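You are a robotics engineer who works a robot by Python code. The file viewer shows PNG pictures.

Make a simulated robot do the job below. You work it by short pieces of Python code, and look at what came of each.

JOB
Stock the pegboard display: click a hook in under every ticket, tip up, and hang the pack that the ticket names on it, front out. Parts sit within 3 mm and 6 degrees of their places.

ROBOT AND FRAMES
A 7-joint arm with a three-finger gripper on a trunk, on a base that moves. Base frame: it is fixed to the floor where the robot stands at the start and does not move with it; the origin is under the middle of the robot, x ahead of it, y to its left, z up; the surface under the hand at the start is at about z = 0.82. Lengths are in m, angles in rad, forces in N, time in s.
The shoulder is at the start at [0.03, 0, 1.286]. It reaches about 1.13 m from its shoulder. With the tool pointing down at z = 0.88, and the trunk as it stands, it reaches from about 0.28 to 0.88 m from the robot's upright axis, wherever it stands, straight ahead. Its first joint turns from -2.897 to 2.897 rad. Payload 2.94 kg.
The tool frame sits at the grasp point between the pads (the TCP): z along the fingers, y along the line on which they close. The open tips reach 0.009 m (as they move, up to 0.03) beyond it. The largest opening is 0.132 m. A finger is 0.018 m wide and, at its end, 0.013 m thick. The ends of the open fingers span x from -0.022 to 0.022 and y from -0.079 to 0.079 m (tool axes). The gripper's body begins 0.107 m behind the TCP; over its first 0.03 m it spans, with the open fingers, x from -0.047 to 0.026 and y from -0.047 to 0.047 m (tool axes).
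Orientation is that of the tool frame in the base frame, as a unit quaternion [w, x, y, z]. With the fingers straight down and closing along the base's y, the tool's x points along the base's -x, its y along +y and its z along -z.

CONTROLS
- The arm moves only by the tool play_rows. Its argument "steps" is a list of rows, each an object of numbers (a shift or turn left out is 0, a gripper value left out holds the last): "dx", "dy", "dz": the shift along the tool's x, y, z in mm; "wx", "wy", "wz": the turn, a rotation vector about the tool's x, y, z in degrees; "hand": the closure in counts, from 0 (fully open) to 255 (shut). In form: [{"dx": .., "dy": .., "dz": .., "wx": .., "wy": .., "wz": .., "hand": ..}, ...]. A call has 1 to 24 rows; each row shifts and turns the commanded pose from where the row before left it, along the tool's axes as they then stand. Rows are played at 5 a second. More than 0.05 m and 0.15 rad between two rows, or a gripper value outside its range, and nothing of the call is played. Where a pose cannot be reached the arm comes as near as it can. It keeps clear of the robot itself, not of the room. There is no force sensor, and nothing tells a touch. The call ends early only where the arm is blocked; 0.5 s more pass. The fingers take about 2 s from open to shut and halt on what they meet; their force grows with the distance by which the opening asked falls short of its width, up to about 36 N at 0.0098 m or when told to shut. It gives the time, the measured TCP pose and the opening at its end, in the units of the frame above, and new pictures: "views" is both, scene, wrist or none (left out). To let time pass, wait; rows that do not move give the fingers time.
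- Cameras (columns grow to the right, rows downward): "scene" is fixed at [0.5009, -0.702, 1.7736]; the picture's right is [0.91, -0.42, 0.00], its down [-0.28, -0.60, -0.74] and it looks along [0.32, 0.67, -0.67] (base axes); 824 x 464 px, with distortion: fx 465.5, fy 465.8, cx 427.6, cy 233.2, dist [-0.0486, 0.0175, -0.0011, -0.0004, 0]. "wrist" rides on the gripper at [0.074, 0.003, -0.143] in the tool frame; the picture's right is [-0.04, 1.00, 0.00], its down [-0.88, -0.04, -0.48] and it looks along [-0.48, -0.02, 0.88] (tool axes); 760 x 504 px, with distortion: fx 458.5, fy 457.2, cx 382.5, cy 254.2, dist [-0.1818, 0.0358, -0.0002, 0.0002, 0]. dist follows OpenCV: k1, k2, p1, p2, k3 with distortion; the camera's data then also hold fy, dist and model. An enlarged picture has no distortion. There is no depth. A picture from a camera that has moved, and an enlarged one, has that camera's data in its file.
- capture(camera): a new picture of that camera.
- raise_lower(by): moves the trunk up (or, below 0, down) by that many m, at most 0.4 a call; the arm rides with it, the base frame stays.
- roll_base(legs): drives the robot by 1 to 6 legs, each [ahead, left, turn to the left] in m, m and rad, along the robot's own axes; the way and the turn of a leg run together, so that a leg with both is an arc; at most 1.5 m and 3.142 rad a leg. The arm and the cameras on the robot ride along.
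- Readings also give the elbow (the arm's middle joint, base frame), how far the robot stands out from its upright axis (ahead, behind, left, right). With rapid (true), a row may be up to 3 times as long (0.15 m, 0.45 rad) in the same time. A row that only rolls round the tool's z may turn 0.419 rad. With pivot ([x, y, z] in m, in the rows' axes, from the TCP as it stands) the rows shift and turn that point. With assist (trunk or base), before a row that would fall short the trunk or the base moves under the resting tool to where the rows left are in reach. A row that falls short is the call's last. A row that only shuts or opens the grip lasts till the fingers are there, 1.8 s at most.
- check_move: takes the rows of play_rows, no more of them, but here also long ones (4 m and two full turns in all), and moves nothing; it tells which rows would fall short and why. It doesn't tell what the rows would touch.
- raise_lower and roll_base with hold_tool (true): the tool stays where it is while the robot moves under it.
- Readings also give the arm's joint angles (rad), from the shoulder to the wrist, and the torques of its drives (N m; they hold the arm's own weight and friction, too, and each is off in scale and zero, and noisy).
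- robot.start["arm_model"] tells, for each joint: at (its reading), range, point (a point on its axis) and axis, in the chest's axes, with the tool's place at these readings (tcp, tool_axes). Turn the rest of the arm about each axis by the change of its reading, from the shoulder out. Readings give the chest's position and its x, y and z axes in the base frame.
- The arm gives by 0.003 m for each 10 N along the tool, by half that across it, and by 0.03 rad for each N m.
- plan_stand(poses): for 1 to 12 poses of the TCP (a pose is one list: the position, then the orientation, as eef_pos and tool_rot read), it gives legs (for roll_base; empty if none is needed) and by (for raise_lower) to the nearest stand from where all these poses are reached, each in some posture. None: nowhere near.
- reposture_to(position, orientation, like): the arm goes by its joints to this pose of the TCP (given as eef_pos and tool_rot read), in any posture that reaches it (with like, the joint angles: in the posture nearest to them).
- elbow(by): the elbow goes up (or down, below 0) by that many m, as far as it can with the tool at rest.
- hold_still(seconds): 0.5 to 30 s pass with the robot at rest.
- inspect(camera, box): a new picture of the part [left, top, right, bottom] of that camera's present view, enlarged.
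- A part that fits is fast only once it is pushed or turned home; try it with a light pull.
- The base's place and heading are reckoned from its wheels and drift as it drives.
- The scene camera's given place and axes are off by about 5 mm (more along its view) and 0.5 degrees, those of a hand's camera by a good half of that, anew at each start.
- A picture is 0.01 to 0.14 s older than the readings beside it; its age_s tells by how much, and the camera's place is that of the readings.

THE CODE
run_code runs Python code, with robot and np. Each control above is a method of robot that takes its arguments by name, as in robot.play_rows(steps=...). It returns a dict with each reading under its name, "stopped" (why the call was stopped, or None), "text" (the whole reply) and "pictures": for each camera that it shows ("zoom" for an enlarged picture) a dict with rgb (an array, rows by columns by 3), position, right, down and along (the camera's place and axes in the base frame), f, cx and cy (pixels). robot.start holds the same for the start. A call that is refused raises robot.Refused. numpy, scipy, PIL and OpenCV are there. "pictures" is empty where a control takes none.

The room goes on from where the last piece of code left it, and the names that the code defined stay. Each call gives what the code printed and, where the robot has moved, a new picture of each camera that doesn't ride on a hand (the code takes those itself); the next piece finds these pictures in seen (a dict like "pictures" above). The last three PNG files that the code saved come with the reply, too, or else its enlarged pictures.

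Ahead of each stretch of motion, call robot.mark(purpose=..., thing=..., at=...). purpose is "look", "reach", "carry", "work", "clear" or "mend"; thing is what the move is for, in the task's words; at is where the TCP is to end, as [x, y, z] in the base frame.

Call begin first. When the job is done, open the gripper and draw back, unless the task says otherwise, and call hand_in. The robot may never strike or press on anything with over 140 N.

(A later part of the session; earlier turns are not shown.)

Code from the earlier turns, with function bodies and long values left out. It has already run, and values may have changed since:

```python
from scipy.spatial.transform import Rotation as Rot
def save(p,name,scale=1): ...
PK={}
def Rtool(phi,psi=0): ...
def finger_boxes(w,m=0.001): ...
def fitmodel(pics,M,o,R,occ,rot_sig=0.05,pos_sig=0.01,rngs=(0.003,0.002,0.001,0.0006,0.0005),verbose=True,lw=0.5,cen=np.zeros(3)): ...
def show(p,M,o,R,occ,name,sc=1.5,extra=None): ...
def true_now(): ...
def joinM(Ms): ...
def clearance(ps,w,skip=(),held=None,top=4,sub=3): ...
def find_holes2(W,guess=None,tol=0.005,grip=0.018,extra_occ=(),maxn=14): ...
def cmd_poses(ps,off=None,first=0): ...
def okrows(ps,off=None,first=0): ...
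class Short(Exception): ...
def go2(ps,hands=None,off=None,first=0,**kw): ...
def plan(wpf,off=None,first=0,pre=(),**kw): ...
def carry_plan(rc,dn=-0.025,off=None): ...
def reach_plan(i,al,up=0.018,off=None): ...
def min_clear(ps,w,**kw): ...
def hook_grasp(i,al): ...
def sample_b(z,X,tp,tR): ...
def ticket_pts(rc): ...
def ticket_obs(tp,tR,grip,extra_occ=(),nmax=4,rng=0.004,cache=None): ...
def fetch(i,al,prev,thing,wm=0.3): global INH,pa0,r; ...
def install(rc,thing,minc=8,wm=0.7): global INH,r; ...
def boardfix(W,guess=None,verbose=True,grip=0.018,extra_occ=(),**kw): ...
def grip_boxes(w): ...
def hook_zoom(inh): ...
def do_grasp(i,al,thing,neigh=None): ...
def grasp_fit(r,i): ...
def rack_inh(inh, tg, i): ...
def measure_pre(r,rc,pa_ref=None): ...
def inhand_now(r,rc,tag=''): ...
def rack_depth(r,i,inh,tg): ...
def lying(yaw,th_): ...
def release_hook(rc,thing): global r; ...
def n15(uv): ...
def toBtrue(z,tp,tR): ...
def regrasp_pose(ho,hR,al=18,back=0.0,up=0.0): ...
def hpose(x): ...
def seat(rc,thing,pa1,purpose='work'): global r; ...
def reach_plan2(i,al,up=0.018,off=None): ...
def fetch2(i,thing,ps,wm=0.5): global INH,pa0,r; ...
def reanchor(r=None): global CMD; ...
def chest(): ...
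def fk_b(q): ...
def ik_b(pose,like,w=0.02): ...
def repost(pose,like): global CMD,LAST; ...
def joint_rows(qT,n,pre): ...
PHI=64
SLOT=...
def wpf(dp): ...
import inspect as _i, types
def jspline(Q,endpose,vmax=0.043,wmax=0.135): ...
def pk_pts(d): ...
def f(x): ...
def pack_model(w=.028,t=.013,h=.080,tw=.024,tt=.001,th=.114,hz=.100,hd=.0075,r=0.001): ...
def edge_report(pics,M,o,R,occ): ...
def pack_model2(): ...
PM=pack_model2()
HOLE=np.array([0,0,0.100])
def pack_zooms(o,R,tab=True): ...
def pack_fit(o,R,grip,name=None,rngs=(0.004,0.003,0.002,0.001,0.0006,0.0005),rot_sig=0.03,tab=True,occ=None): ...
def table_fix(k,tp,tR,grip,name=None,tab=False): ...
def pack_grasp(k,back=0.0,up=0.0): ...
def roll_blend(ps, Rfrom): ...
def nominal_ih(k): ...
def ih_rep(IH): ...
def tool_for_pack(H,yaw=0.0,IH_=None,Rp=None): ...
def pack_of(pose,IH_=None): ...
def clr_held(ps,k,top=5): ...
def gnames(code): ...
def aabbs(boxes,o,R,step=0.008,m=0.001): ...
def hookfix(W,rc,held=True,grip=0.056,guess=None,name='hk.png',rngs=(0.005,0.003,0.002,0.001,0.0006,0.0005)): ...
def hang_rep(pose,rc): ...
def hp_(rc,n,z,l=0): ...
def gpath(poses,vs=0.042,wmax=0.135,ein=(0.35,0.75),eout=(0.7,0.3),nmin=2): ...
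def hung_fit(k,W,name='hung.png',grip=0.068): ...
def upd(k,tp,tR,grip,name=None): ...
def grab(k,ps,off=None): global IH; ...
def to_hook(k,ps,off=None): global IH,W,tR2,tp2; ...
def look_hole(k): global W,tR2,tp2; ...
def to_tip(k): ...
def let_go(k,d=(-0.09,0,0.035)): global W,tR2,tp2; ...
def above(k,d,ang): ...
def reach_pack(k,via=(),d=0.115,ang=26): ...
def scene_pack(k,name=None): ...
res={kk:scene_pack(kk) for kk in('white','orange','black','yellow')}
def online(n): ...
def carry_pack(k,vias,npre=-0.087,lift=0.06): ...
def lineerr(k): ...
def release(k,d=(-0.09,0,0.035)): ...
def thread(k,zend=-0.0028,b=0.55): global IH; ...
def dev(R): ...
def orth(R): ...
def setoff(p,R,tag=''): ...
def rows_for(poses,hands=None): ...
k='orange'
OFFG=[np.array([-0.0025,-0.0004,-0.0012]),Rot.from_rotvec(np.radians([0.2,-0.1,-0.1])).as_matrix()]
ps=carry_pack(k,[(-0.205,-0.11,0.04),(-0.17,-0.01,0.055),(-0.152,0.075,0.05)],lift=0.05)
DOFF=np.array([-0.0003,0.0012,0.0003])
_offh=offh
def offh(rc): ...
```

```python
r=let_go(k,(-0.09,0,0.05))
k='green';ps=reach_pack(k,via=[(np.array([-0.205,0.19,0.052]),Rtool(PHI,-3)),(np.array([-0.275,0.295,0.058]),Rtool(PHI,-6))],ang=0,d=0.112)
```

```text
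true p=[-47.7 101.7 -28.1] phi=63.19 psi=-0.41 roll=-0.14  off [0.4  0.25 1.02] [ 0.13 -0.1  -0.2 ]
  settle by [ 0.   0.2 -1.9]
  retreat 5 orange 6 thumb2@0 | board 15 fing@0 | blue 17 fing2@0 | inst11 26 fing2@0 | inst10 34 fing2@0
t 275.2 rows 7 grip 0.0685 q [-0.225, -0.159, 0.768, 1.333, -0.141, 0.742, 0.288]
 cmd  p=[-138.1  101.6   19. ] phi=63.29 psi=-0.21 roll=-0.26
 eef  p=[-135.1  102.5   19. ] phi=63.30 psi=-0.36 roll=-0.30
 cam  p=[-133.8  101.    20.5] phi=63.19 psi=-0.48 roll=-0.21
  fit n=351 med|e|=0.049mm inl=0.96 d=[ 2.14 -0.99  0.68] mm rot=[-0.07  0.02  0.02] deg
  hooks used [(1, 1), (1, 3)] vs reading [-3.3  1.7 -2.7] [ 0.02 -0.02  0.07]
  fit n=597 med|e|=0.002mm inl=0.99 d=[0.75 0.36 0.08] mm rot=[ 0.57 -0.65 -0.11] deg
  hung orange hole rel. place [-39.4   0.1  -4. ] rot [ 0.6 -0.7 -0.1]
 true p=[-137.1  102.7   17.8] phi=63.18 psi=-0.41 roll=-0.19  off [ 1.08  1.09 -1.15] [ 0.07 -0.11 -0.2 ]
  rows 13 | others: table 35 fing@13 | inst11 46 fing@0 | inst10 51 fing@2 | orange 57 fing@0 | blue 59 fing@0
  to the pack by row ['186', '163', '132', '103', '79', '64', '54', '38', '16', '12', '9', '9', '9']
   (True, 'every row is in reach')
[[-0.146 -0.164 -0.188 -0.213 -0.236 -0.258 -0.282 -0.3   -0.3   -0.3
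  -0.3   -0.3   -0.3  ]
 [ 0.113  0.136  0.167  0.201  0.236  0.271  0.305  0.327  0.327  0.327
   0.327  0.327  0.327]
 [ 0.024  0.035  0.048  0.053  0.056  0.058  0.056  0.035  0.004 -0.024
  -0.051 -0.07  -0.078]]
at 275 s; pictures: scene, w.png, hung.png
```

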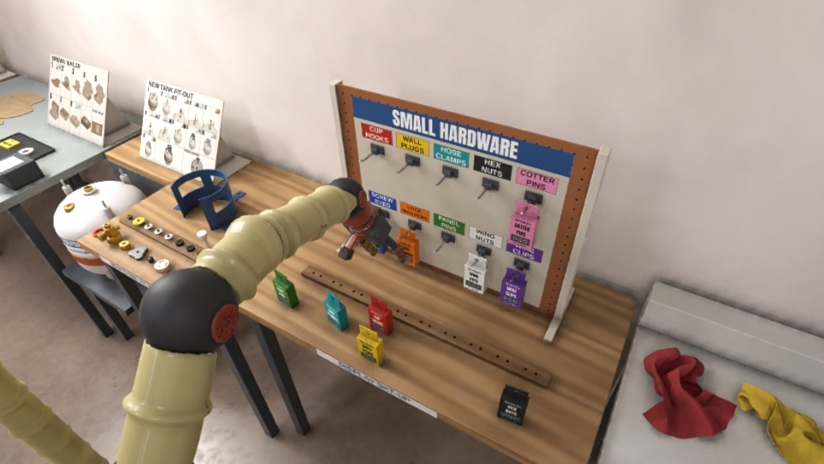

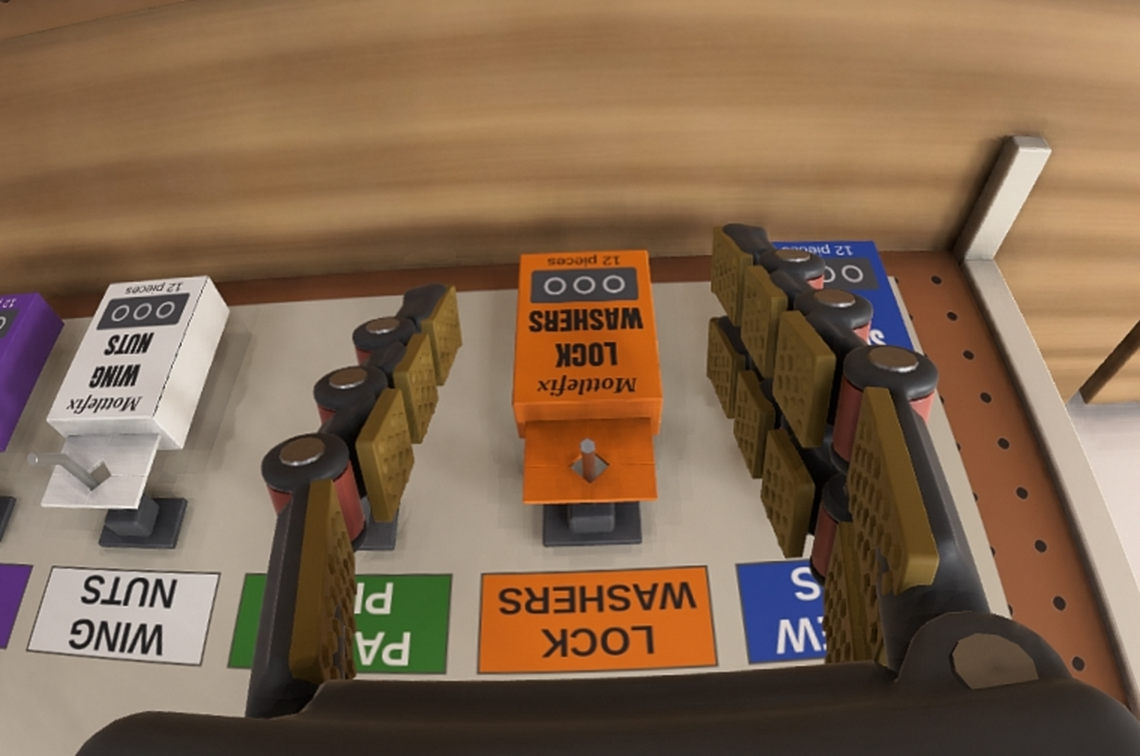

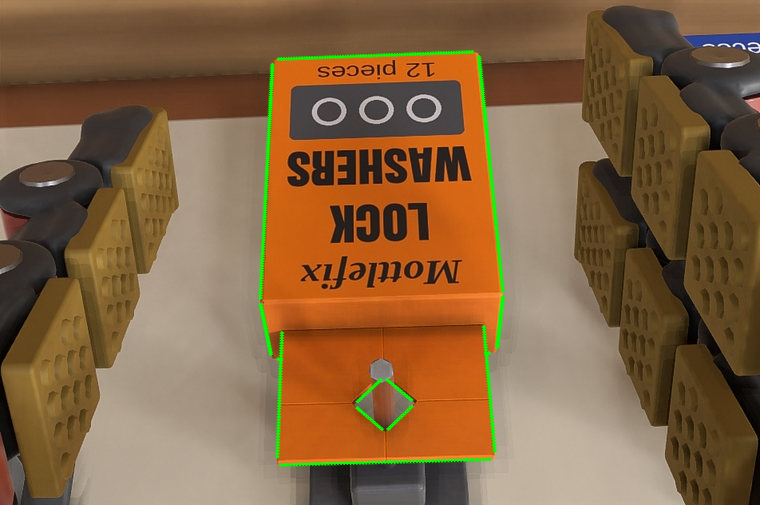

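```python
DOFF=np.array([0.002,0.0012,0.0007])
def offg(k):
    t=(0.2032-PK[k][1])/0.4064
    return [np.array([-0.0005,0.0,0.0005])*(1-t)+np.array([-0.002,0.0012,-0.0005])*t,Rot.from_rotvec(np.radians([0.15,-0.1,-0.15])).as_matrix()]
r=grab(k,ps,off=offg(k))
try: table_fix('teal',*true_now(),0.056)
except Exception as ex: print(ex)
ps=carry_pack(k,[(-0.245,0.29,0.045),(-0.185,0.19,0.07),(-0.165,0.09,0.068),(-0.152,0.025,0.054)],lift=0.05)
```

```text
t 279.2 rows 14 grip 0.0553 q [-0.784, -0.215, 0.897, 1.461, -0.51, 0.763, 1.208]
 cmd  p=[-300.1  327.   -78.6] phi=64.08 psi=-6.63 roll=-0.16
 eef  p=[-297.3  326.2  -73.6] phi=64.15 psi=-6.73 roll=-0.15
 cam  p=[-297.1  326.6  -73.6] phi=64.14 psi=-6.84 roll=-0.17
  fit n=387 med|e|=0.051mm inl=0.81 d=[ 2.12 -0.7  -2.54] mm rot=[-0.46 -3.89 -0.8 ] deg
  in hand: hole off (pack axes) mm [ 0.09 -0.45 -2.61] rot deg [-0.46 -3.89 -0.8 ]
  fit n=328 med|e|=0.002mm inl=0.99 d=[-1.7  -1.1  -2.56] mm rot=[ 0.22 -0.03 -0.9 ] deg
   teal [-284.9  163.7 -152.3] [  0.21  -0.06 -13.69] was [-283.1  164.2] -12.8
  rows 16 (True, 'every row is in reach')
   inst12 32 held@10 | red 56 held@6 | teal 57 held@3 | inst11 58 fing2@10 | orange 60 fing@10 | inst13 66 thumb2@10
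   start: rack 66 held@0 | teal 81 thumb2@0 | red 188 thumb2@3
   end: inst12 8 held@3 | orange 31 fing2@3 | white 38 thumb2@3 | inst11 51 fing2@3
[[-0.292 -0.292 -0.277 -0.25  -0.226 -0.205 -0.188 -0.178 -0.171 -0.164
  -0.158 -0.145 -0.123 -0.104 -0.092 -0.087]
 [ 0.325  0.325  0.315  0.294  0.267  0.235  0.199  0.161  0.123  0.084
   0.046  0.013 -0.    -0.    -0.    -0.   ]
 [-0.039 -0.01   0.023  0.042  0.056  0.065  0.07   0.07   0.069  0.068
   0.061  0.048  0.034  0.023  0.016  0.014]]
at 279 s; pictures: scene, w.png, ih.png
```

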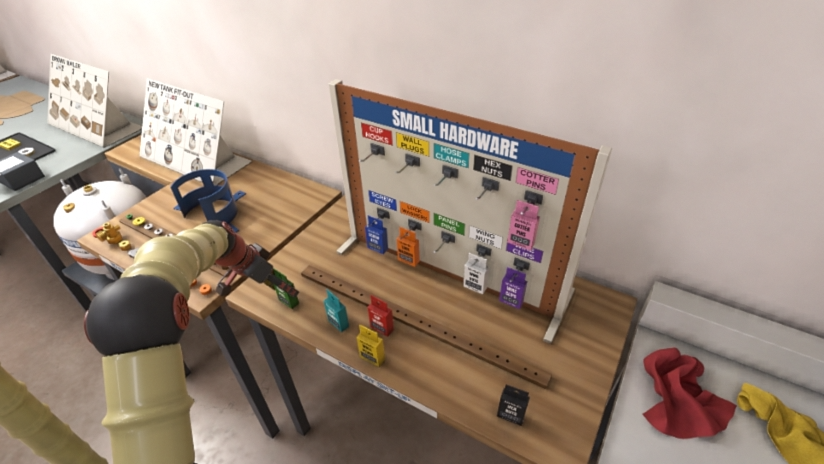

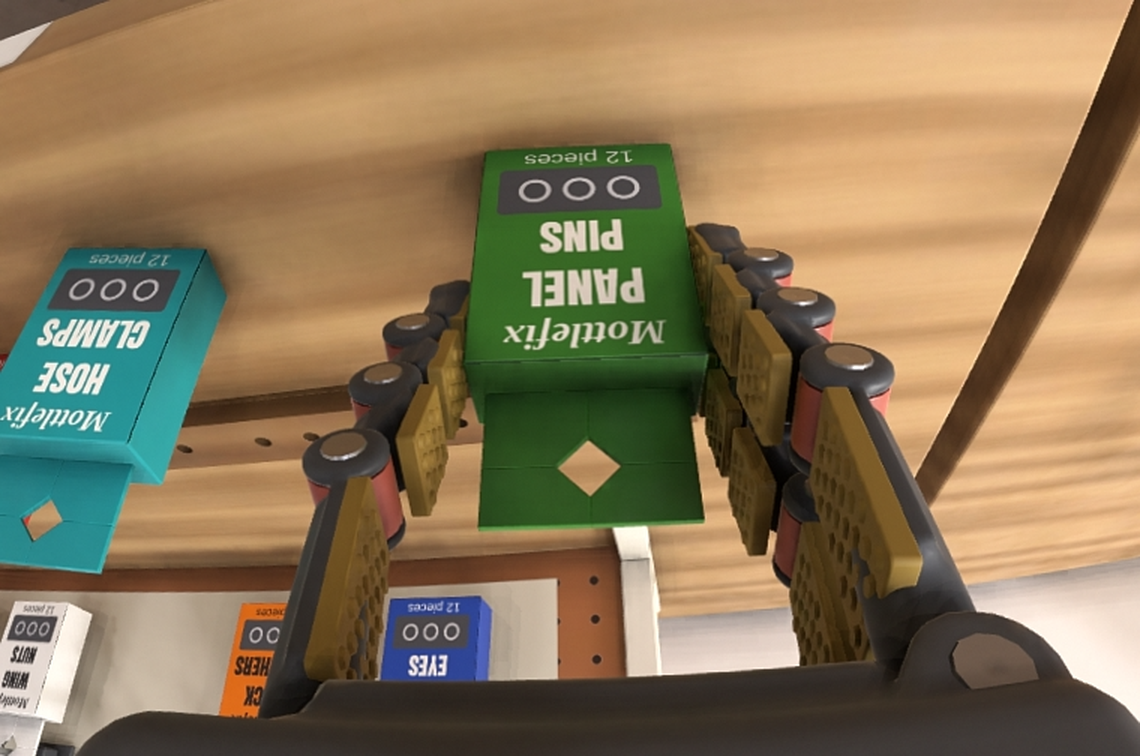

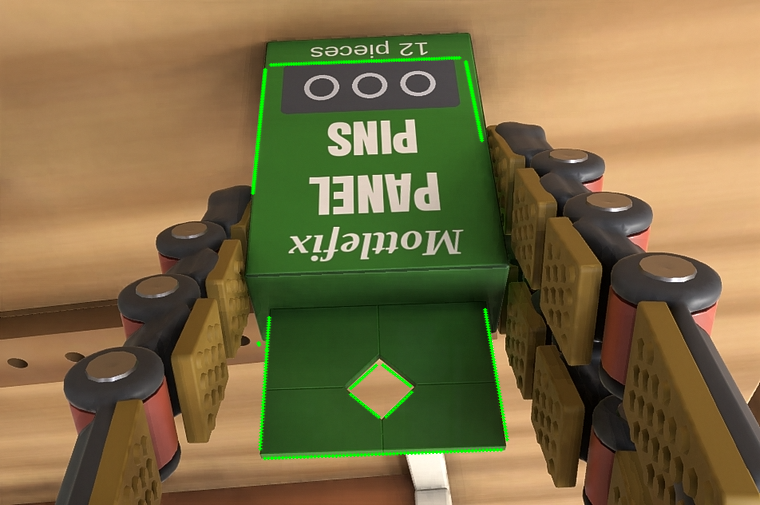

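```python
def ih_fit(k,name='ih.png'):
    o,R=nominal_ih(k);R=R@Rot.from_rotvec(np.radians([0.15,0.6,0.3])).as_matrix();occ=finger_boxes(0.056)
    pics=pack_zooms(o,R)
    Mt=dict(PM);Mt['edges']=[e for e in PM['edges'] if min(e[0][2],e[1][2])>0.0795]
    o,R=fitmodel(pics,Mt,o,R,occ,cen=HOLE,rot_sig=0.001,rngs=(0.005,0.003,0.002,0.001),verbose=False)
    o,R=fitmodel(pics,PM,o,R,occ,cen=HOLE,rot_sig=0.02,rngs=(0.0015,0.001,0.0006,0.0005))
    show(pics[0],PM,o,R,occ,name,sc=1);return o,R
IH=ih_fit(k);ih_rep(IH)
exec(_i.getsource(grab).replace("IH=pack_fit(*nominal_ih(k),0.056,'ih.png')","IH=ih_fit(k)"))
PK['teal']=np.array([-0.2845,0.1640,np.radians(-13.6)])
ps=carry_pack(k,[(-0.245,0.29,0.045),(-0.185,0.19,0.07),(-0.165,0.09,0.068),(-0.152,0.025,0.054)],lift=0.05,npre=-0.088)
```

```text
fit n=435 med|e|=0.036mm inl=0.91 d=[ 0.16  0.   -0.08] mm rot=[0.36 0.13 0.12] deg
  in hand: hole off (pack axes) mm [ 0.35 -0.53 -3.14] rot deg [0.54 0.74 0.41]
  rows 16 (True, 'every row is in reach')
   inst12 33 held@10 | inst11 56 fing@9 | red 56 held@6 | teal 58 held@3 | orange 59 fing@10 | inst13 65 thumb2@10
   start: rack 72 fing@0 | teal 81 thumb2@1 | red 187 thumb2@3
   end: inst12 9 held@3 | orange 32 fing2@3 | white 38 thumb2@3 | inst11 51 fing2@3
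[[-0.291 -0.291 -0.276 -0.249 -0.225 -0.205 -0.188 -0.178 -0.171 -0.164
  -0.158 -0.145 -0.124 -0.105 -0.093 -0.088]
 [ 0.325  0.325  0.315  0.294  0.266  0.234  0.199  0.162  0.123  0.085
   0.047  0.013 -0.    -0.    -0.    -0.   ]
 [-0.039 -0.01   0.023  0.042  0.056  0.065  0.07   0.07   0.069  0.068
   0.061  0.049  0.035  0.023  0.017  0.015]]
at 279 s; pictures: scene, ih.png
```

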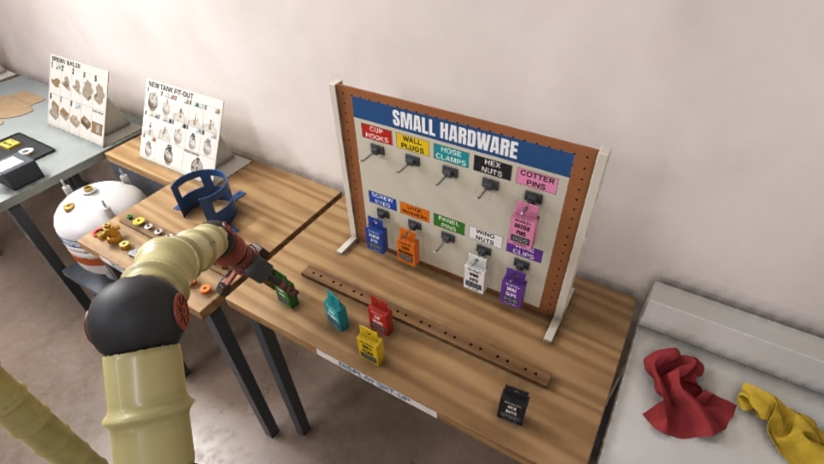

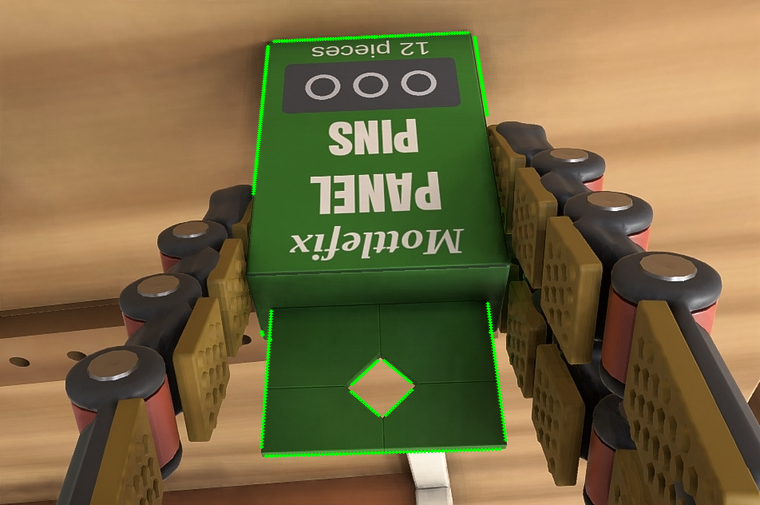

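```python
exec(_i.getsource(to_hook).replace("rngs=(0.002,0.001,0.0006,0.0005)","rngs=(0.0012,0.0006,0.0005)").replace("hookfix(W,rc)","hookfix(W,rc,name=None)"))
r=to_hook(k,ps,offh(SLOT[k]));lineerr(k)
```

```text
t 282.9 rows 16 grip 0.0553 q [-0.035, -0.042, 0.709, 1.318, -0.03, 0.691, 0.033]
 cmd  p=[-96.2  -0.2  -9.9] phi=63.45 psi=-0.31 roll=-0.76
 eef  p=[-94.1  -0.5  -7.6] phi=63.44 psi=-0.35 roll=-0.75
 cam  p=[-95.   -0.4  -6.5] phi=63.22 psi=-0.49 roll=-0.88
  fit n=435 med|e|=0.052mm inl=0.92 d=[ 0.   -0.01 -0.02] mm rot=[-0.08  0.02 -0.08] deg
  in hand: hole off (pack axes) mm [ 0.36 -0.49 -3.16] rot deg [0.46 0.76 0.33]
  fit n=211 med|e|=0.054mm inl=0.90 d=[ 1.19 -1.52 -0.5 ] mm rot=[-0.03  0.    0.15] deg
  hooks used [(1, 2), (1, 4)] vs reading [-1.5  1.5 -3.2] [ 0.15 -0.    0.03]
  hole rel. place mm [-87.88   0.83  15.43] pack rot deg [-0.27 -0.01 -0.13]
  off the tip line: l 0.8 z 1.0 mm
at 283 s; pictures: scene, w.png, zt.png
```

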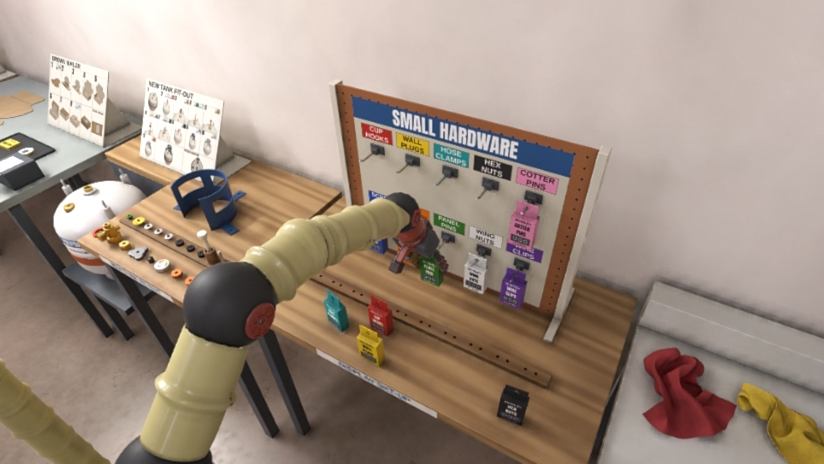

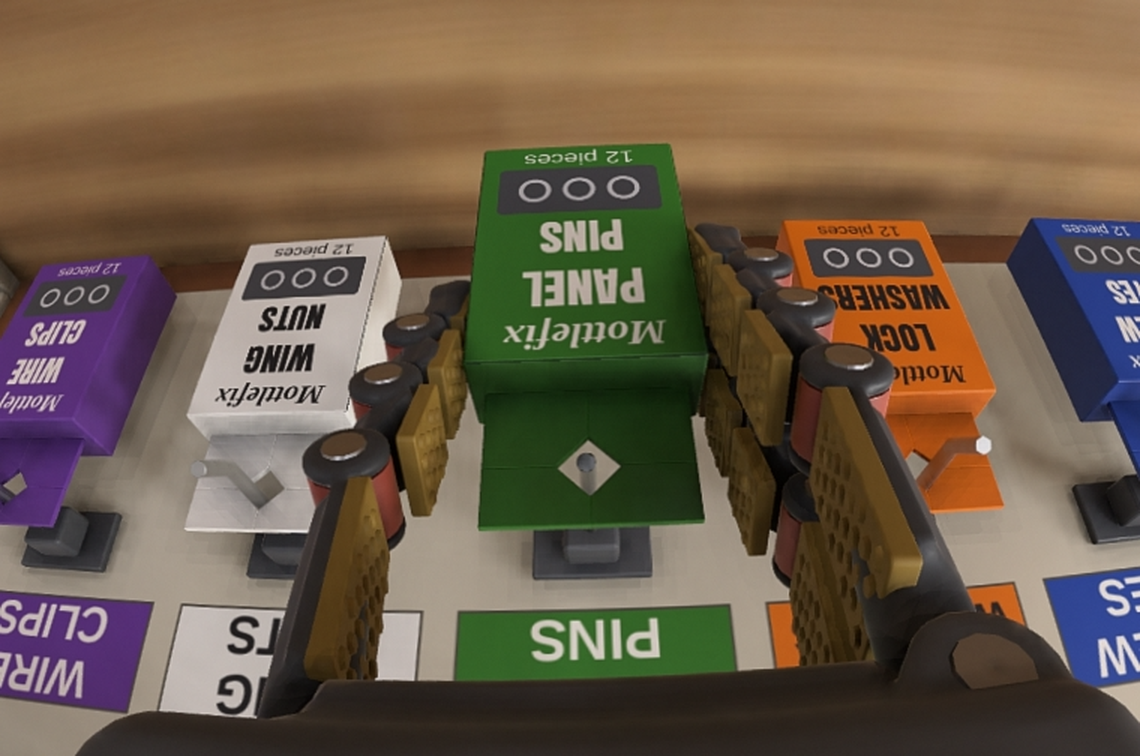

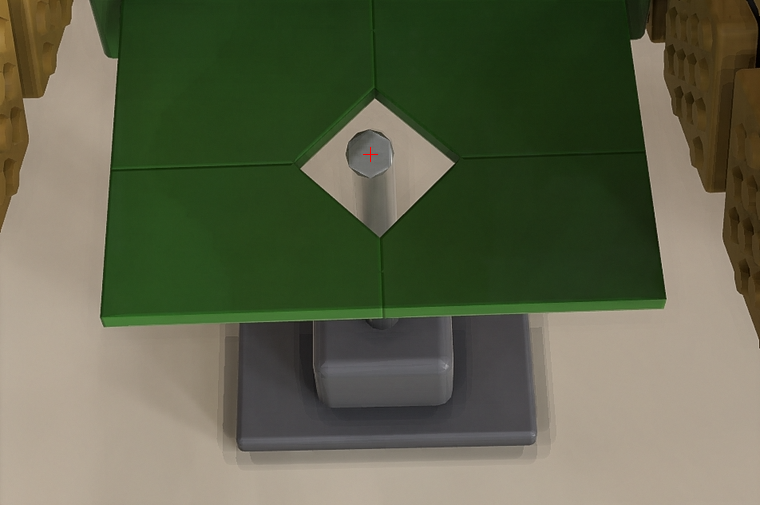

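```python
r=thread(k,zend=-0.0033,b=0.8)
```

```text
true p=[-96.5   1.1  -9.7] phi=63.23 psi=-0.46 roll=-0.72  off [-0.28  1.27  0.26] [ 0.03 -0.23 -0.14]
  offset used [-0.3  1.1  0.1]
   board 13 fing@6 | orange 23 fing2@7 | white 24 thumb2@5 | inst11 37 fing2@6
t 284.7 rows 8 grip 0.0553 q [-0.03, 0.103, 0.675, 1.196, -0.01, 0.698, 0.017]
 cmd  p=[-46.3  -0.8 -28.5] phi=63.46 psi=-0.18 roll=-0.49
 eef  p=[-45.7  -1.2 -26.9] phi=63.59 psi=-0.31 roll=-0.09
 cam  p=[-44.7  -0.3 -26.2] phi=63.43 psi=-0.49 roll=-0.07
  fit n=428 med|e|=0.042mm inl=0.93 d=[-0.06  0.02  0.05] mm rot=[ 0.07 -0.    0.11] deg
  in hand: hole off (pack axes) mm [ 0.3  -0.51 -3.11] rot deg [0.53 0.76 0.44]
  fit n=274 med|e|=0.048mm inl=0.97 d=[ 0.02  0.06 -0.07] mm rot=[-0.05 -0.02 -0.06] deg
  hooks used [(1, 2), (1, 3)] vs reading [-2.   0.5 -2.2] [-0.06  0.02  0.05]
  hole rel. place mm [-38.05  -0.28  -3.3 ] pack rot deg [0.39 0.21 0.01]
at 285 s; pictures: scene, zt.png
```

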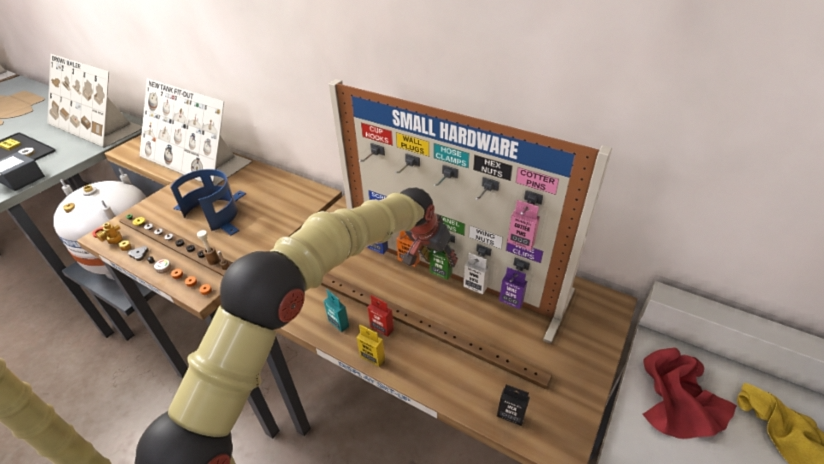

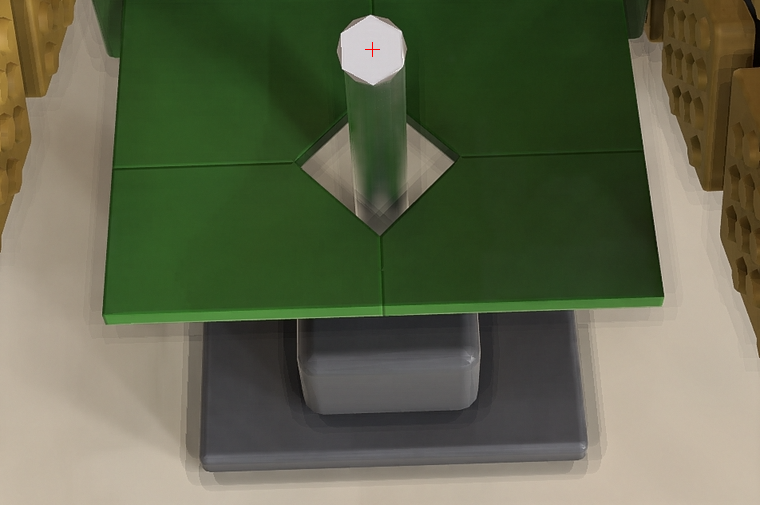

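```python
r=let_go(k,(-0.09,0,0.05))
for kk in('red','teal','yellow'):
    im,e_=scene_pack(kk);print('    ',clearance([pack_grasp(kk)],0.074,skip=(kk,'table'),top=3));res[kk]=(im,e_)
save(np.hstack([res['red'][0],res['teal'][0]]),'sp.png')
```

```text
true p=[-46.7   0.2 -28.4] phi=63.45 psi=-0.43 roll=-0.13  off [-0.36  1.02  0.06] [ 0.35 -0.02 -0.25]
  retreat 5 green 6 thumb2@0 | board 14 fing@0 | orange 17 fing2@0 | white 18 thumb2@1 | inst12 25 fing2@0
t 286.8 rows 6 grip 0.0677 q [-0.03, -0.157, 0.696, 1.41, -0.01, 0.724, 0.017]
 cmd  p=[-136.3   -0.8   21.5] phi=63.46 psi=-0.18 roll=-0.49
 eef  p=[-137.4   -3.    23.2] phi=63.53 psi=-0.48 roll=-0.20
 cam  p=[-137.4   -0.5   23.7] phi=63.46 psi=-0.47 roll=-0.31
  fit n=333 med|e|=0.053mm inl=0.96 d=[-0.44  0.54 -2.45] mm rot=[-0.04  0.09  0.11] deg
  hooks used [(1, 2), (1, 4)] vs reading [-1.8  0.  -1.9] [ 0.11 -0.09  0.04]
  fit n=597 med|e|=0.045mm inl=0.97 d=[ 1.52 -0.09 -0.29] mm rot=[-0.17 -0.51 -0.6 ] deg
  hung green hole rel. place [-38.8  -0.   -4.4] rot [-0.2 -0.5 -0.6]
 true p=[-139.2   -0.4   21.8] phi=63.37 psi=-0.43 roll=-0.19  off [-2.85  0.35  0.32] [ 0.29 -0.09 -0.25]
  fit n=414 med|e|=0.007mm inl=0.92 d=[-0.08  1.24 -2.3 ] mm rot=[-0.24  0.04 -1.44] deg
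red [-242.6   58.9] [-0.2  0.  -3.4] was [-241.1   58.8] -2.0
     teal 15 fing2@0 | yellow 36 thumb3@0 | rack 42 fing@0
  fit n=375 med|e|=0.012mm inl=0.98 d=[ 0.45  0.8  -0.48] mm rot=[-0.11  0.04 -0.34] deg
teal [-284.2  164.4] [ -0.1   0.1 -13.9] was [-284.5  164. ] -13.6
     red 39 thumb@0 | yellow 51 thumb2@0 | rack 61 fing@0
  fit n=412 med|e|=0.009mm inl=0.92 d=[ 0.07  0.04 -0.1 ] mm rot=[-0.07  0.   -0.06] deg
yellow [-326.5   29.8] [-0.1  0.  -0. ] was [-326.5   29.8] 0.0
     red 48 fing@0 | teal 50 fing2@0 | rack 107 fing@0
at 287 s; pictures: scene, w.png, hung.png, sp.png
```

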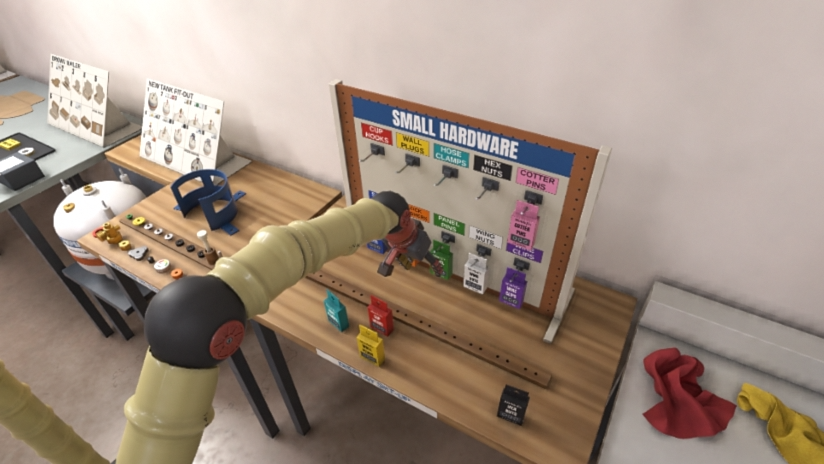

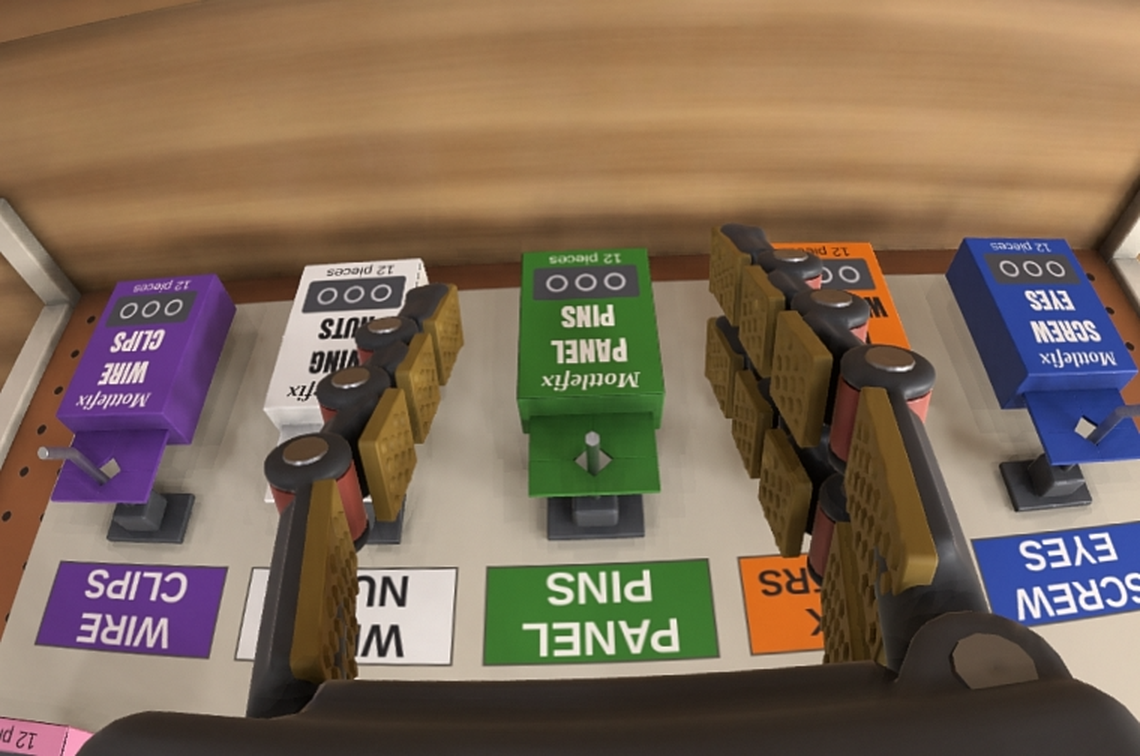

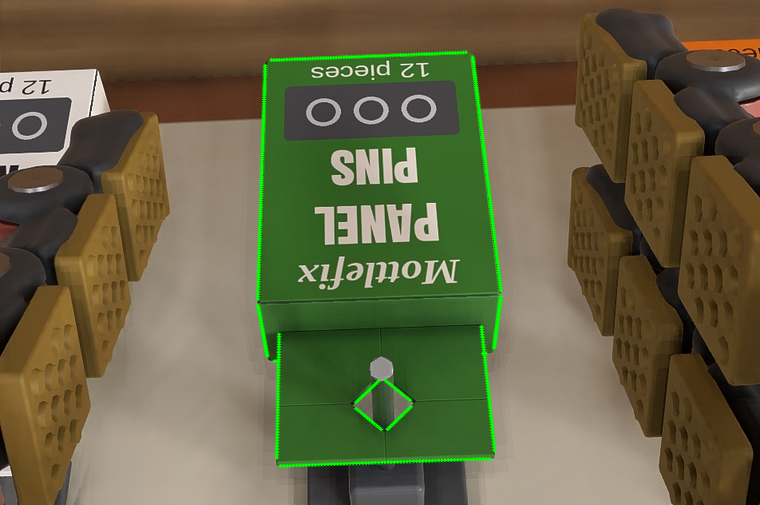

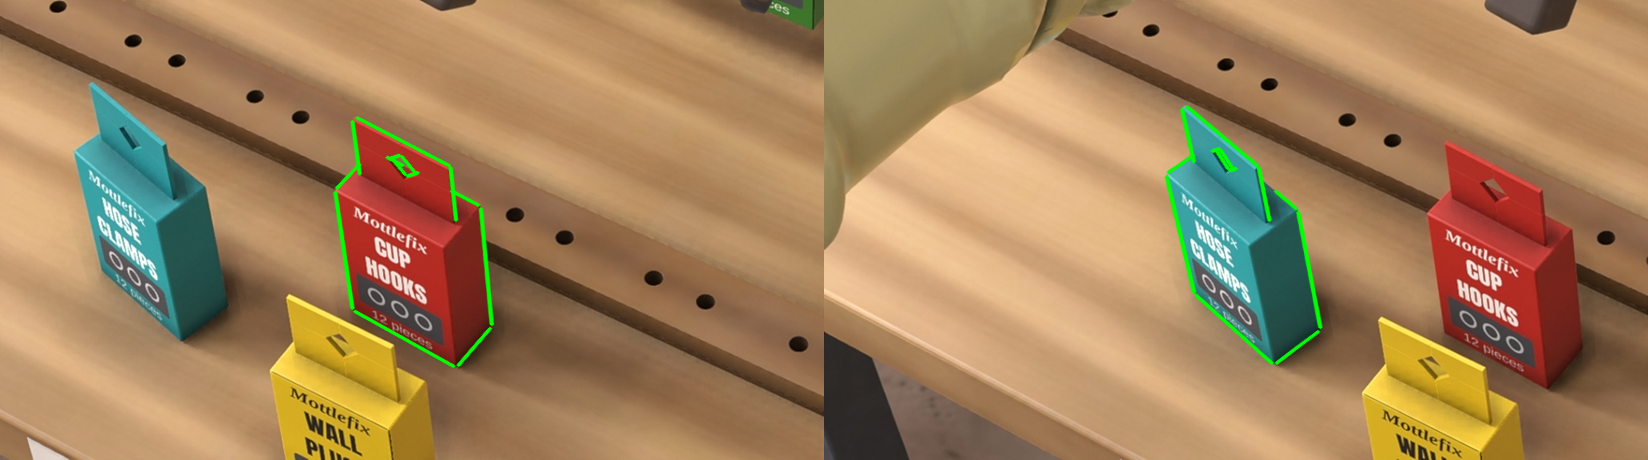

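```python
PK['red']=res['red'][1];PK['teal']=(PK['teal']+res['teal'][1])/2;PK['yellow'][1]=0.0301
k='yellow';ps=reach_pack(k,via=[(np.array([-0.215,0.014,0.054]),Rtool(PHI,0)),(np.array([-0.295,0.027,0.058]),Rtool(PHI,0))],ang=0,d=0.11)
assert min_clear([true_now()]+ps,0.074,skip=(k,))>=25
og=offg(k);og[0][2]+=0.001
r=grab(k,ps,off=og)
ps=carry_pack(k,[(-0.315,0.035,0.08),(-0.255,0.065,0.175),(-0.185,0.094,0.238)],lift=0.06,npre=-0.088)
```

```text
rows 12 | others: table 34 fing@12 | inst12 46 fing@0 | red 47 fing@11 | teal 50 fing2@12 | inst11 56 fing2@0
  to the pack by row ['146', '144', '118', '90', '66', '49', '29', '13', '10', '9', '9', '9']
   (True, 'every row is in reach')
[[-0.15  -0.175 -0.211 -0.249 -0.286 -0.321 -0.335 -0.335 -0.335 -0.335
  -0.335 -0.335]
 [ 0.002  0.007  0.013  0.02   0.026  0.029  0.03   0.03   0.03   0.03
   0.03   0.03 ]
 [ 0.029  0.042  0.054  0.057  0.058  0.049  0.024 -0.003 -0.029 -0.054
  -0.071 -0.078]]
t 290.4 rows 13 grip 0.0553 q [-0.124, -0.606, 0.857, 1.96, -0.093, 0.483, 0.173]
 cmd  p=[-334.    29.6  -78.9] phi=64.10 psi=0.19 roll=-0.15
 eef  p=[-335.    29.7  -76.5] phi=64.16 psi=-0.09 roll=0.04
 cam  p=[-334.9   28.9  -76.1] phi=64.09 psi=-0.21 roll=0.04
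  fit n=422 med|e|=0.052mm inl=0.95 d=[ 0.19 -0.   -0.08] mm rot=[ 0.23 -0.01  0.12] deg
  in hand: hole off (pack axes) mm [ 3.29 -0.34 -0.21] rot deg [0.36 0.59 0.42]
  rows 14 (True, 'every row is in reach')
   inst01 35 held@8 | red 52 held@0 | inst00 60 fing2@8 | inst02 68 thumb2@8 | teal 74 fing@0 | table 87 held@0
   start: red 46 fing@2 | teal 59 fing2@0 | rack 107 fing@0
   end: inst01 9 held@2 | inst00 51 fing2@3 | inst02 55 thumb2@3 | board 66 fing@3
[[-0.323 -0.323 -0.322 -0.315 -0.3   -0.277 -0.251 -0.226 -0.195 -0.157
  -0.126 -0.103 -0.092 -0.088]
 [ 0.03   0.03   0.031  0.035  0.043  0.055  0.067  0.079  0.092  0.099
   0.102  0.102  0.102  0.102]
 [-0.035 -0.004  0.038  0.079  0.117  0.149  0.18   0.211  0.236  0.239
   0.24   0.23   0.221  0.218]]
at 290 s; pictures: scene, w.png, ih.png
```

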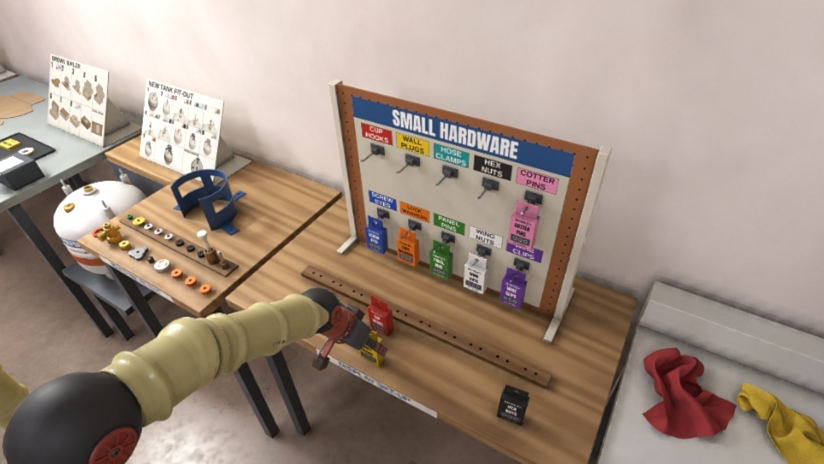

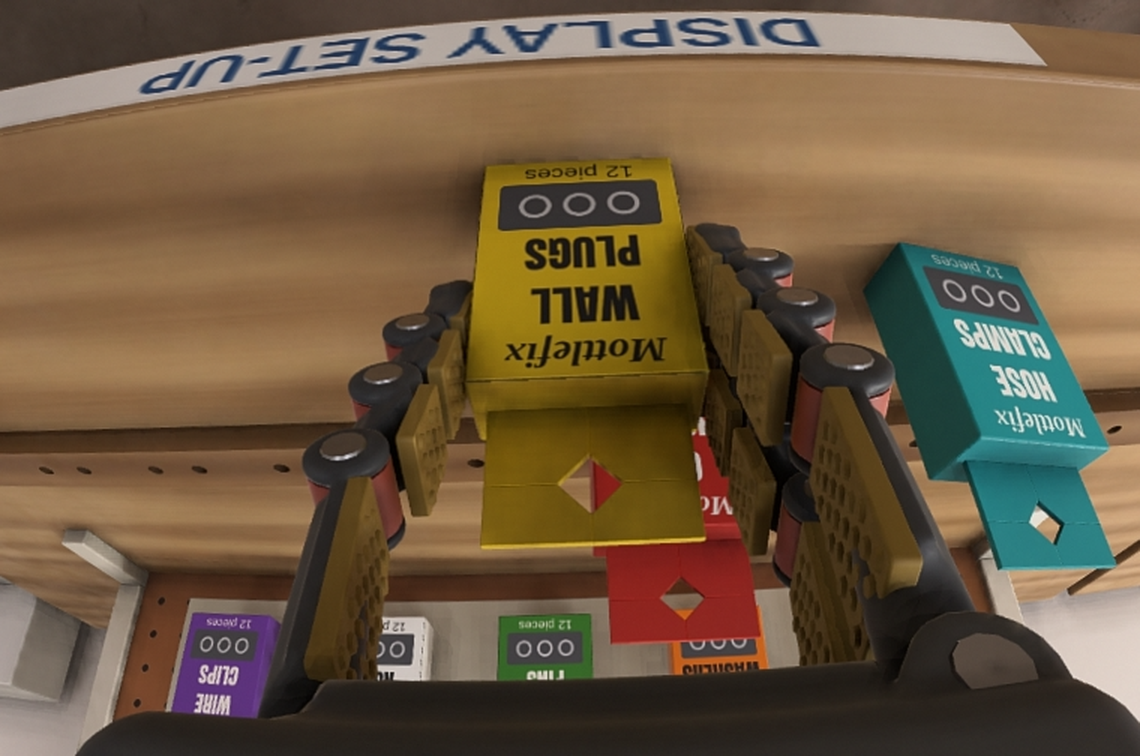

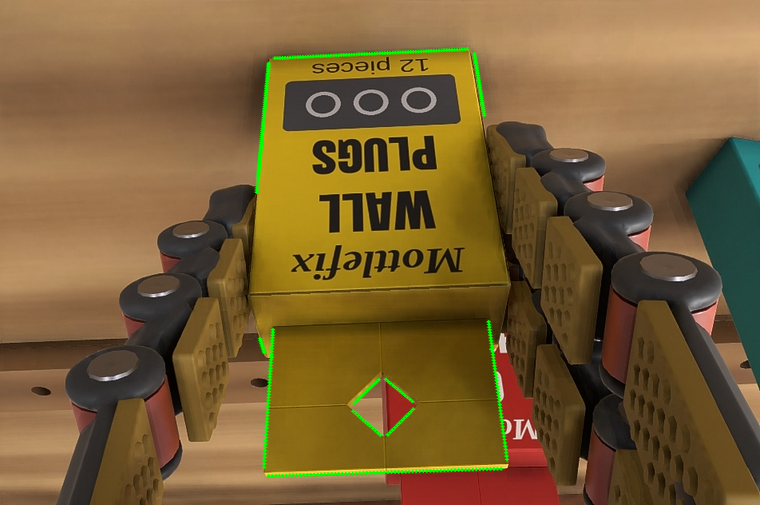

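```python
DOFF=np.array([0.002,0.0014,0.0012])
r=to_hook(k,ps,offh(SLOT[k]));lineerr(k)
```

```text
t 293.5 rows 14 grip 0.0553 q [-0.209, 0.063, 0.403, 1.101, -0.099, 1.117, 0.216]
 cmd  p=[-99.8 101.  189.4] phi=63.60 psi=-0.32 roll=-0.58
 eef  p=[-95.3  98.8 192.3] phi=63.64 psi=-0.47 roll=-0.16
 cam  p=[-95.1 101.1 191.2] phi=63.56 psi=-0.63 roll=-0.28
  fit n=433 med|e|=0.052mm inl=0.93 d=[ 0.01  0.03 -0.08] mm rot=[-0.02  0.09 -0.01] deg
  in hand: hole off (pack axes) mm [ 3.34 -0.3  -0.29] rot deg [0.34 0.68 0.4 ]
  fit n=1377 med|e|=0.103mm inl=0.83 d=[-1.19 -0.05 -1.18] mm rot=[-0.04 -0.01 -0.  ] deg
  hooks used [(0, 1), (0, 3), (1, 2), (1, 0), (1, 3), (1, 4)] vs reading [-2.2  0.  -0.8] [-0.    0.01  0.04]
  hole rel. place mm [-85.6   -0.82  15.17] pack rot deg [ 0.06  0.25 -0.18]
  off the tip line: l -0.8 z 2.0 mm
at 294 s; pictures: scene, w.png, zt.png
```

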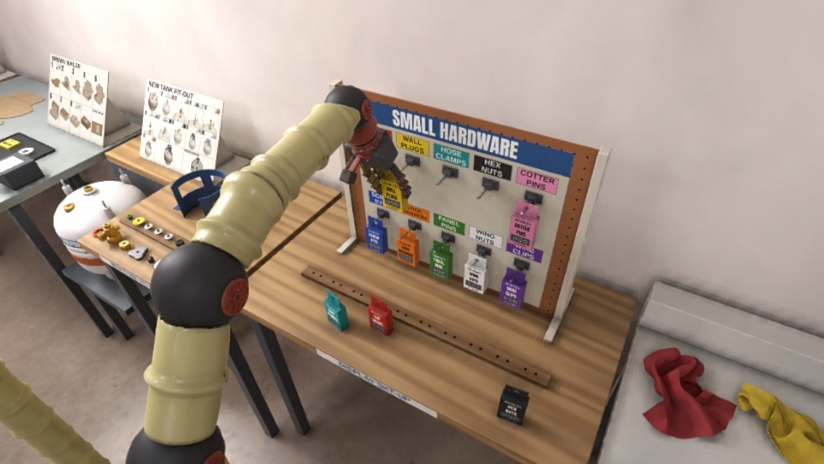

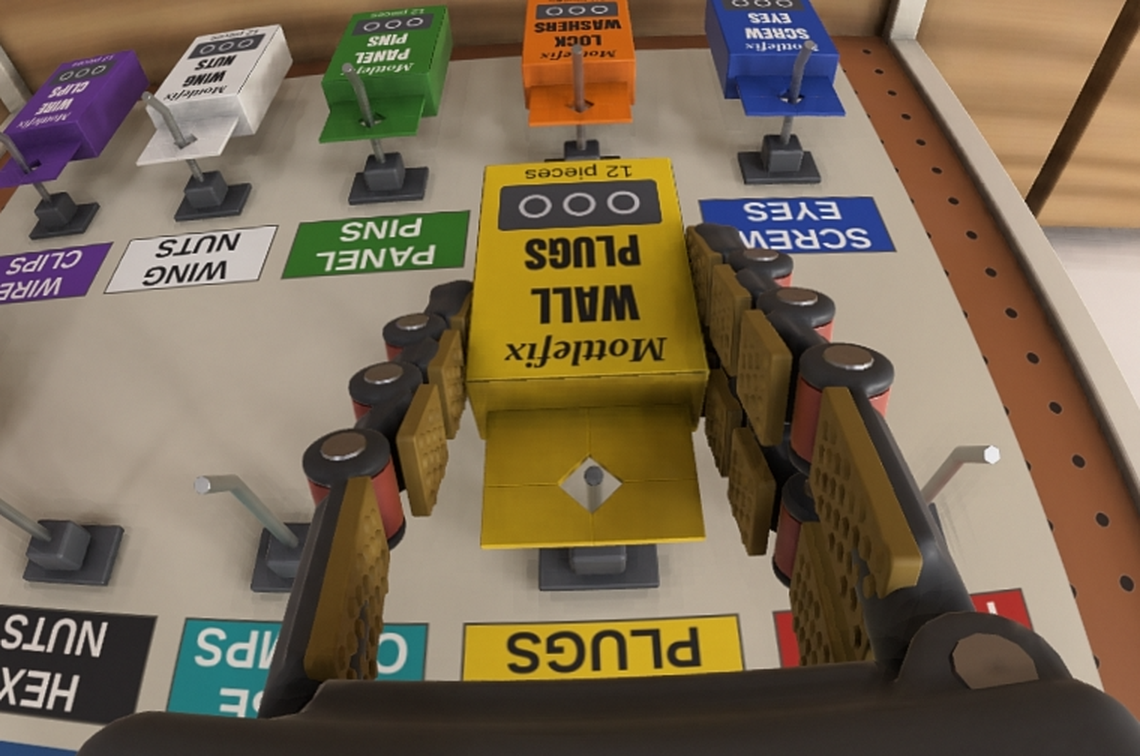

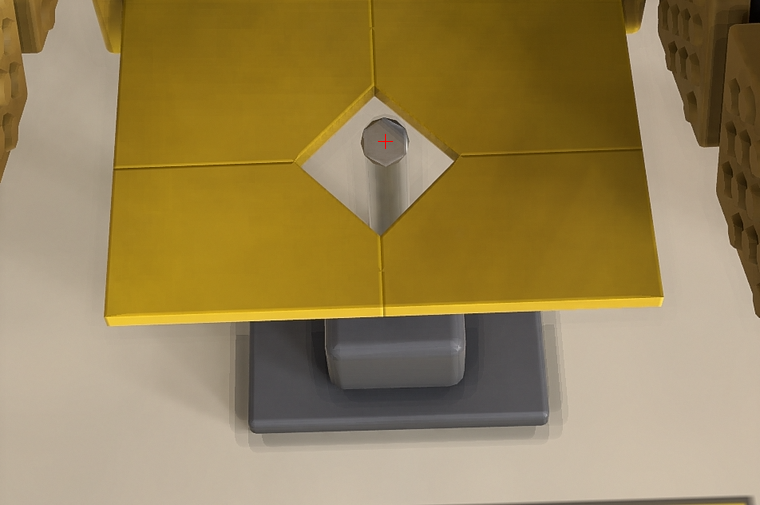

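```python
r=thread(k,zend=-0.0033,b=0.75)
```

```text
true p=[-97.3 101.1 190.4] phi=63.57 psi=-0.59 roll=-0.28  off [2.47 0.04 1.03] [ 0.3  -0.04 -0.27]
  offset used [2.5 0.2 0.8]
   board 16 fing@7 | inst00 39 fing2@6 | inst02 48 thumb2@6 | orange 90 held@7
t 295.6 rows 8 grip 0.0553 q [-0.197, 0.183, 0.38, 1.009, -0.096, 1.108, 0.199]
 cmd  p=[-52.1 101.6 171.1] phi=63.36 psi=-0.14 roll=-0.64
 eef  p=[-50.6  99.4 173.7] phi=63.45 psi=-0.27 roll=-0.39
 cam  p=[-50.4 100.5 173. ] phi=63.31 psi=-0.44 roll=-0.43
  fit n=428 med|e|=0.051mm inl=0.94 d=[0.03 0.03 0.03] mm rot=[ 0.06 -0.02  0.09] deg
  in hand: hole off (pack axes) mm [ 3.36 -0.3  -0.26] rot deg [0.4  0.66 0.5 ]
  fit n=1193 med|e|=0.101mm inl=0.88 d=[-0.4  -0.01 -3.28] mm rot=[-0.16  0.16 -0.03] deg
  hooks used [(0, 1), (0, 2), (1, 1), (1, 2), (1, 0), (1, 3)] vs reading [-2.4  1.3 -0.7] [-0.03 -0.16  0.16]
  hole rel. place mm [-41.26   0.01  -2.9 ] pack rot deg [-0.06 -0.19  0.22]
at 296 s; pictures: scene, zt.png
```

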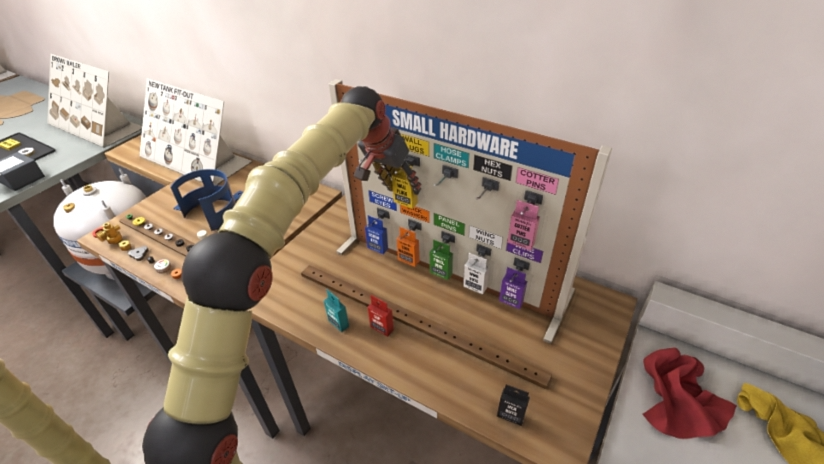

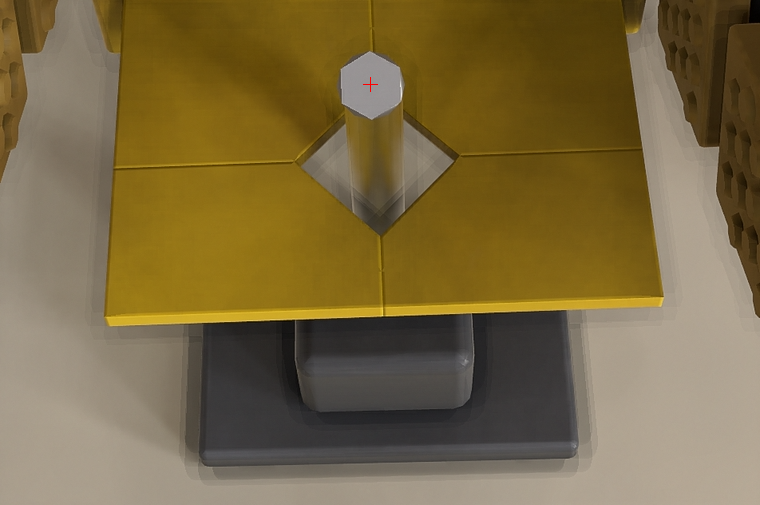

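```python
r=let_go(k,(-0.092,0,0.0))
k='teal';ps=reach_pack(k,via=[(np.array([-0.235,0.143,0.13]),Rtool(PHI,-8))],ang=0,d=0.125)
```

```text
true p=[-52.8 101.7 172.3] phi=63.15 psi=-0.28 roll=-0.46  off [-0.73  0.16  1.18] [ 0.17 -0.21 -0.14]
  retreat 5 yellow 6 thumb2@0 | board 19 fing@0 | inst01 30 fing2@0 | inst00 37 fing2@0 | inst02 46 thumb2@1
t 297.8 rows 6 grip 0.0675 q [-0.227, -0.079, 0.461, 1.262, -0.115, 1.042, 0.239]
 cmd  p=[-144.1  101.6  171.1] phi=63.36 psi=-0.14 roll=-0.64
 eef  p=[-143.   100.   172.6] phi=63.38 psi=-0.30 roll=-0.53
 cam  p=[-142.   100.7  173.2] phi=63.29 psi=-0.32 roll=-0.48
  fit n=1099 med|e|=0.088mm inl=0.90 d=[0.4  1.07 0.16] mm rot=[-0.04  0.04 -0.05] deg
  hooks used [(1, 1), (0, 3), (1, 2), (1, 3), (1, 4)] vs reading [-2.6 -0.2 -1.4] [-0.05 -0.04  0.04]
  fit n=502 med|e|=0.068mm inl=0.85 d=[ 0.71 -0.33 -0.16] mm rot=[-0.4  -0.65 -0.1 ] deg
  hung yellow hole rel. place [-42.9  -0.1  -4.3] rot [-0.4 -0.7 -0.1]
 true p=[-144.6  100.6  171.8] phi=63.26 psi=-0.28 roll=-0.53  off [-0.55 -1.03  0.71] [ 0.11 -0.1  -0.14]
  rows 12 | others: table 34 fing@12 | red 38 thumb@10 | yellow 56 fing@0 | rack 61 fing@12 | inst01 63 fing2@0
  to the pack by row ['205', '183', '153', '121', '92', '64', '36', '15', '12', '9', '9', '9']
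   (True, 'every row is in reach')
[[-0.157 -0.184 -0.217 -0.248 -0.273 -0.29  -0.293 -0.293 -0.293 -0.293
  -0.293 -0.293]
 [ 0.107  0.12   0.135  0.148  0.159  0.165  0.166  0.166  0.166  0.166
   0.166  0.166]
 [ 0.169  0.16   0.142  0.119  0.093  0.063  0.032  0.003 -0.025 -0.052
  -0.07  -0.078]]
at 298 s; pictures: scene, w.png, hung.png
```

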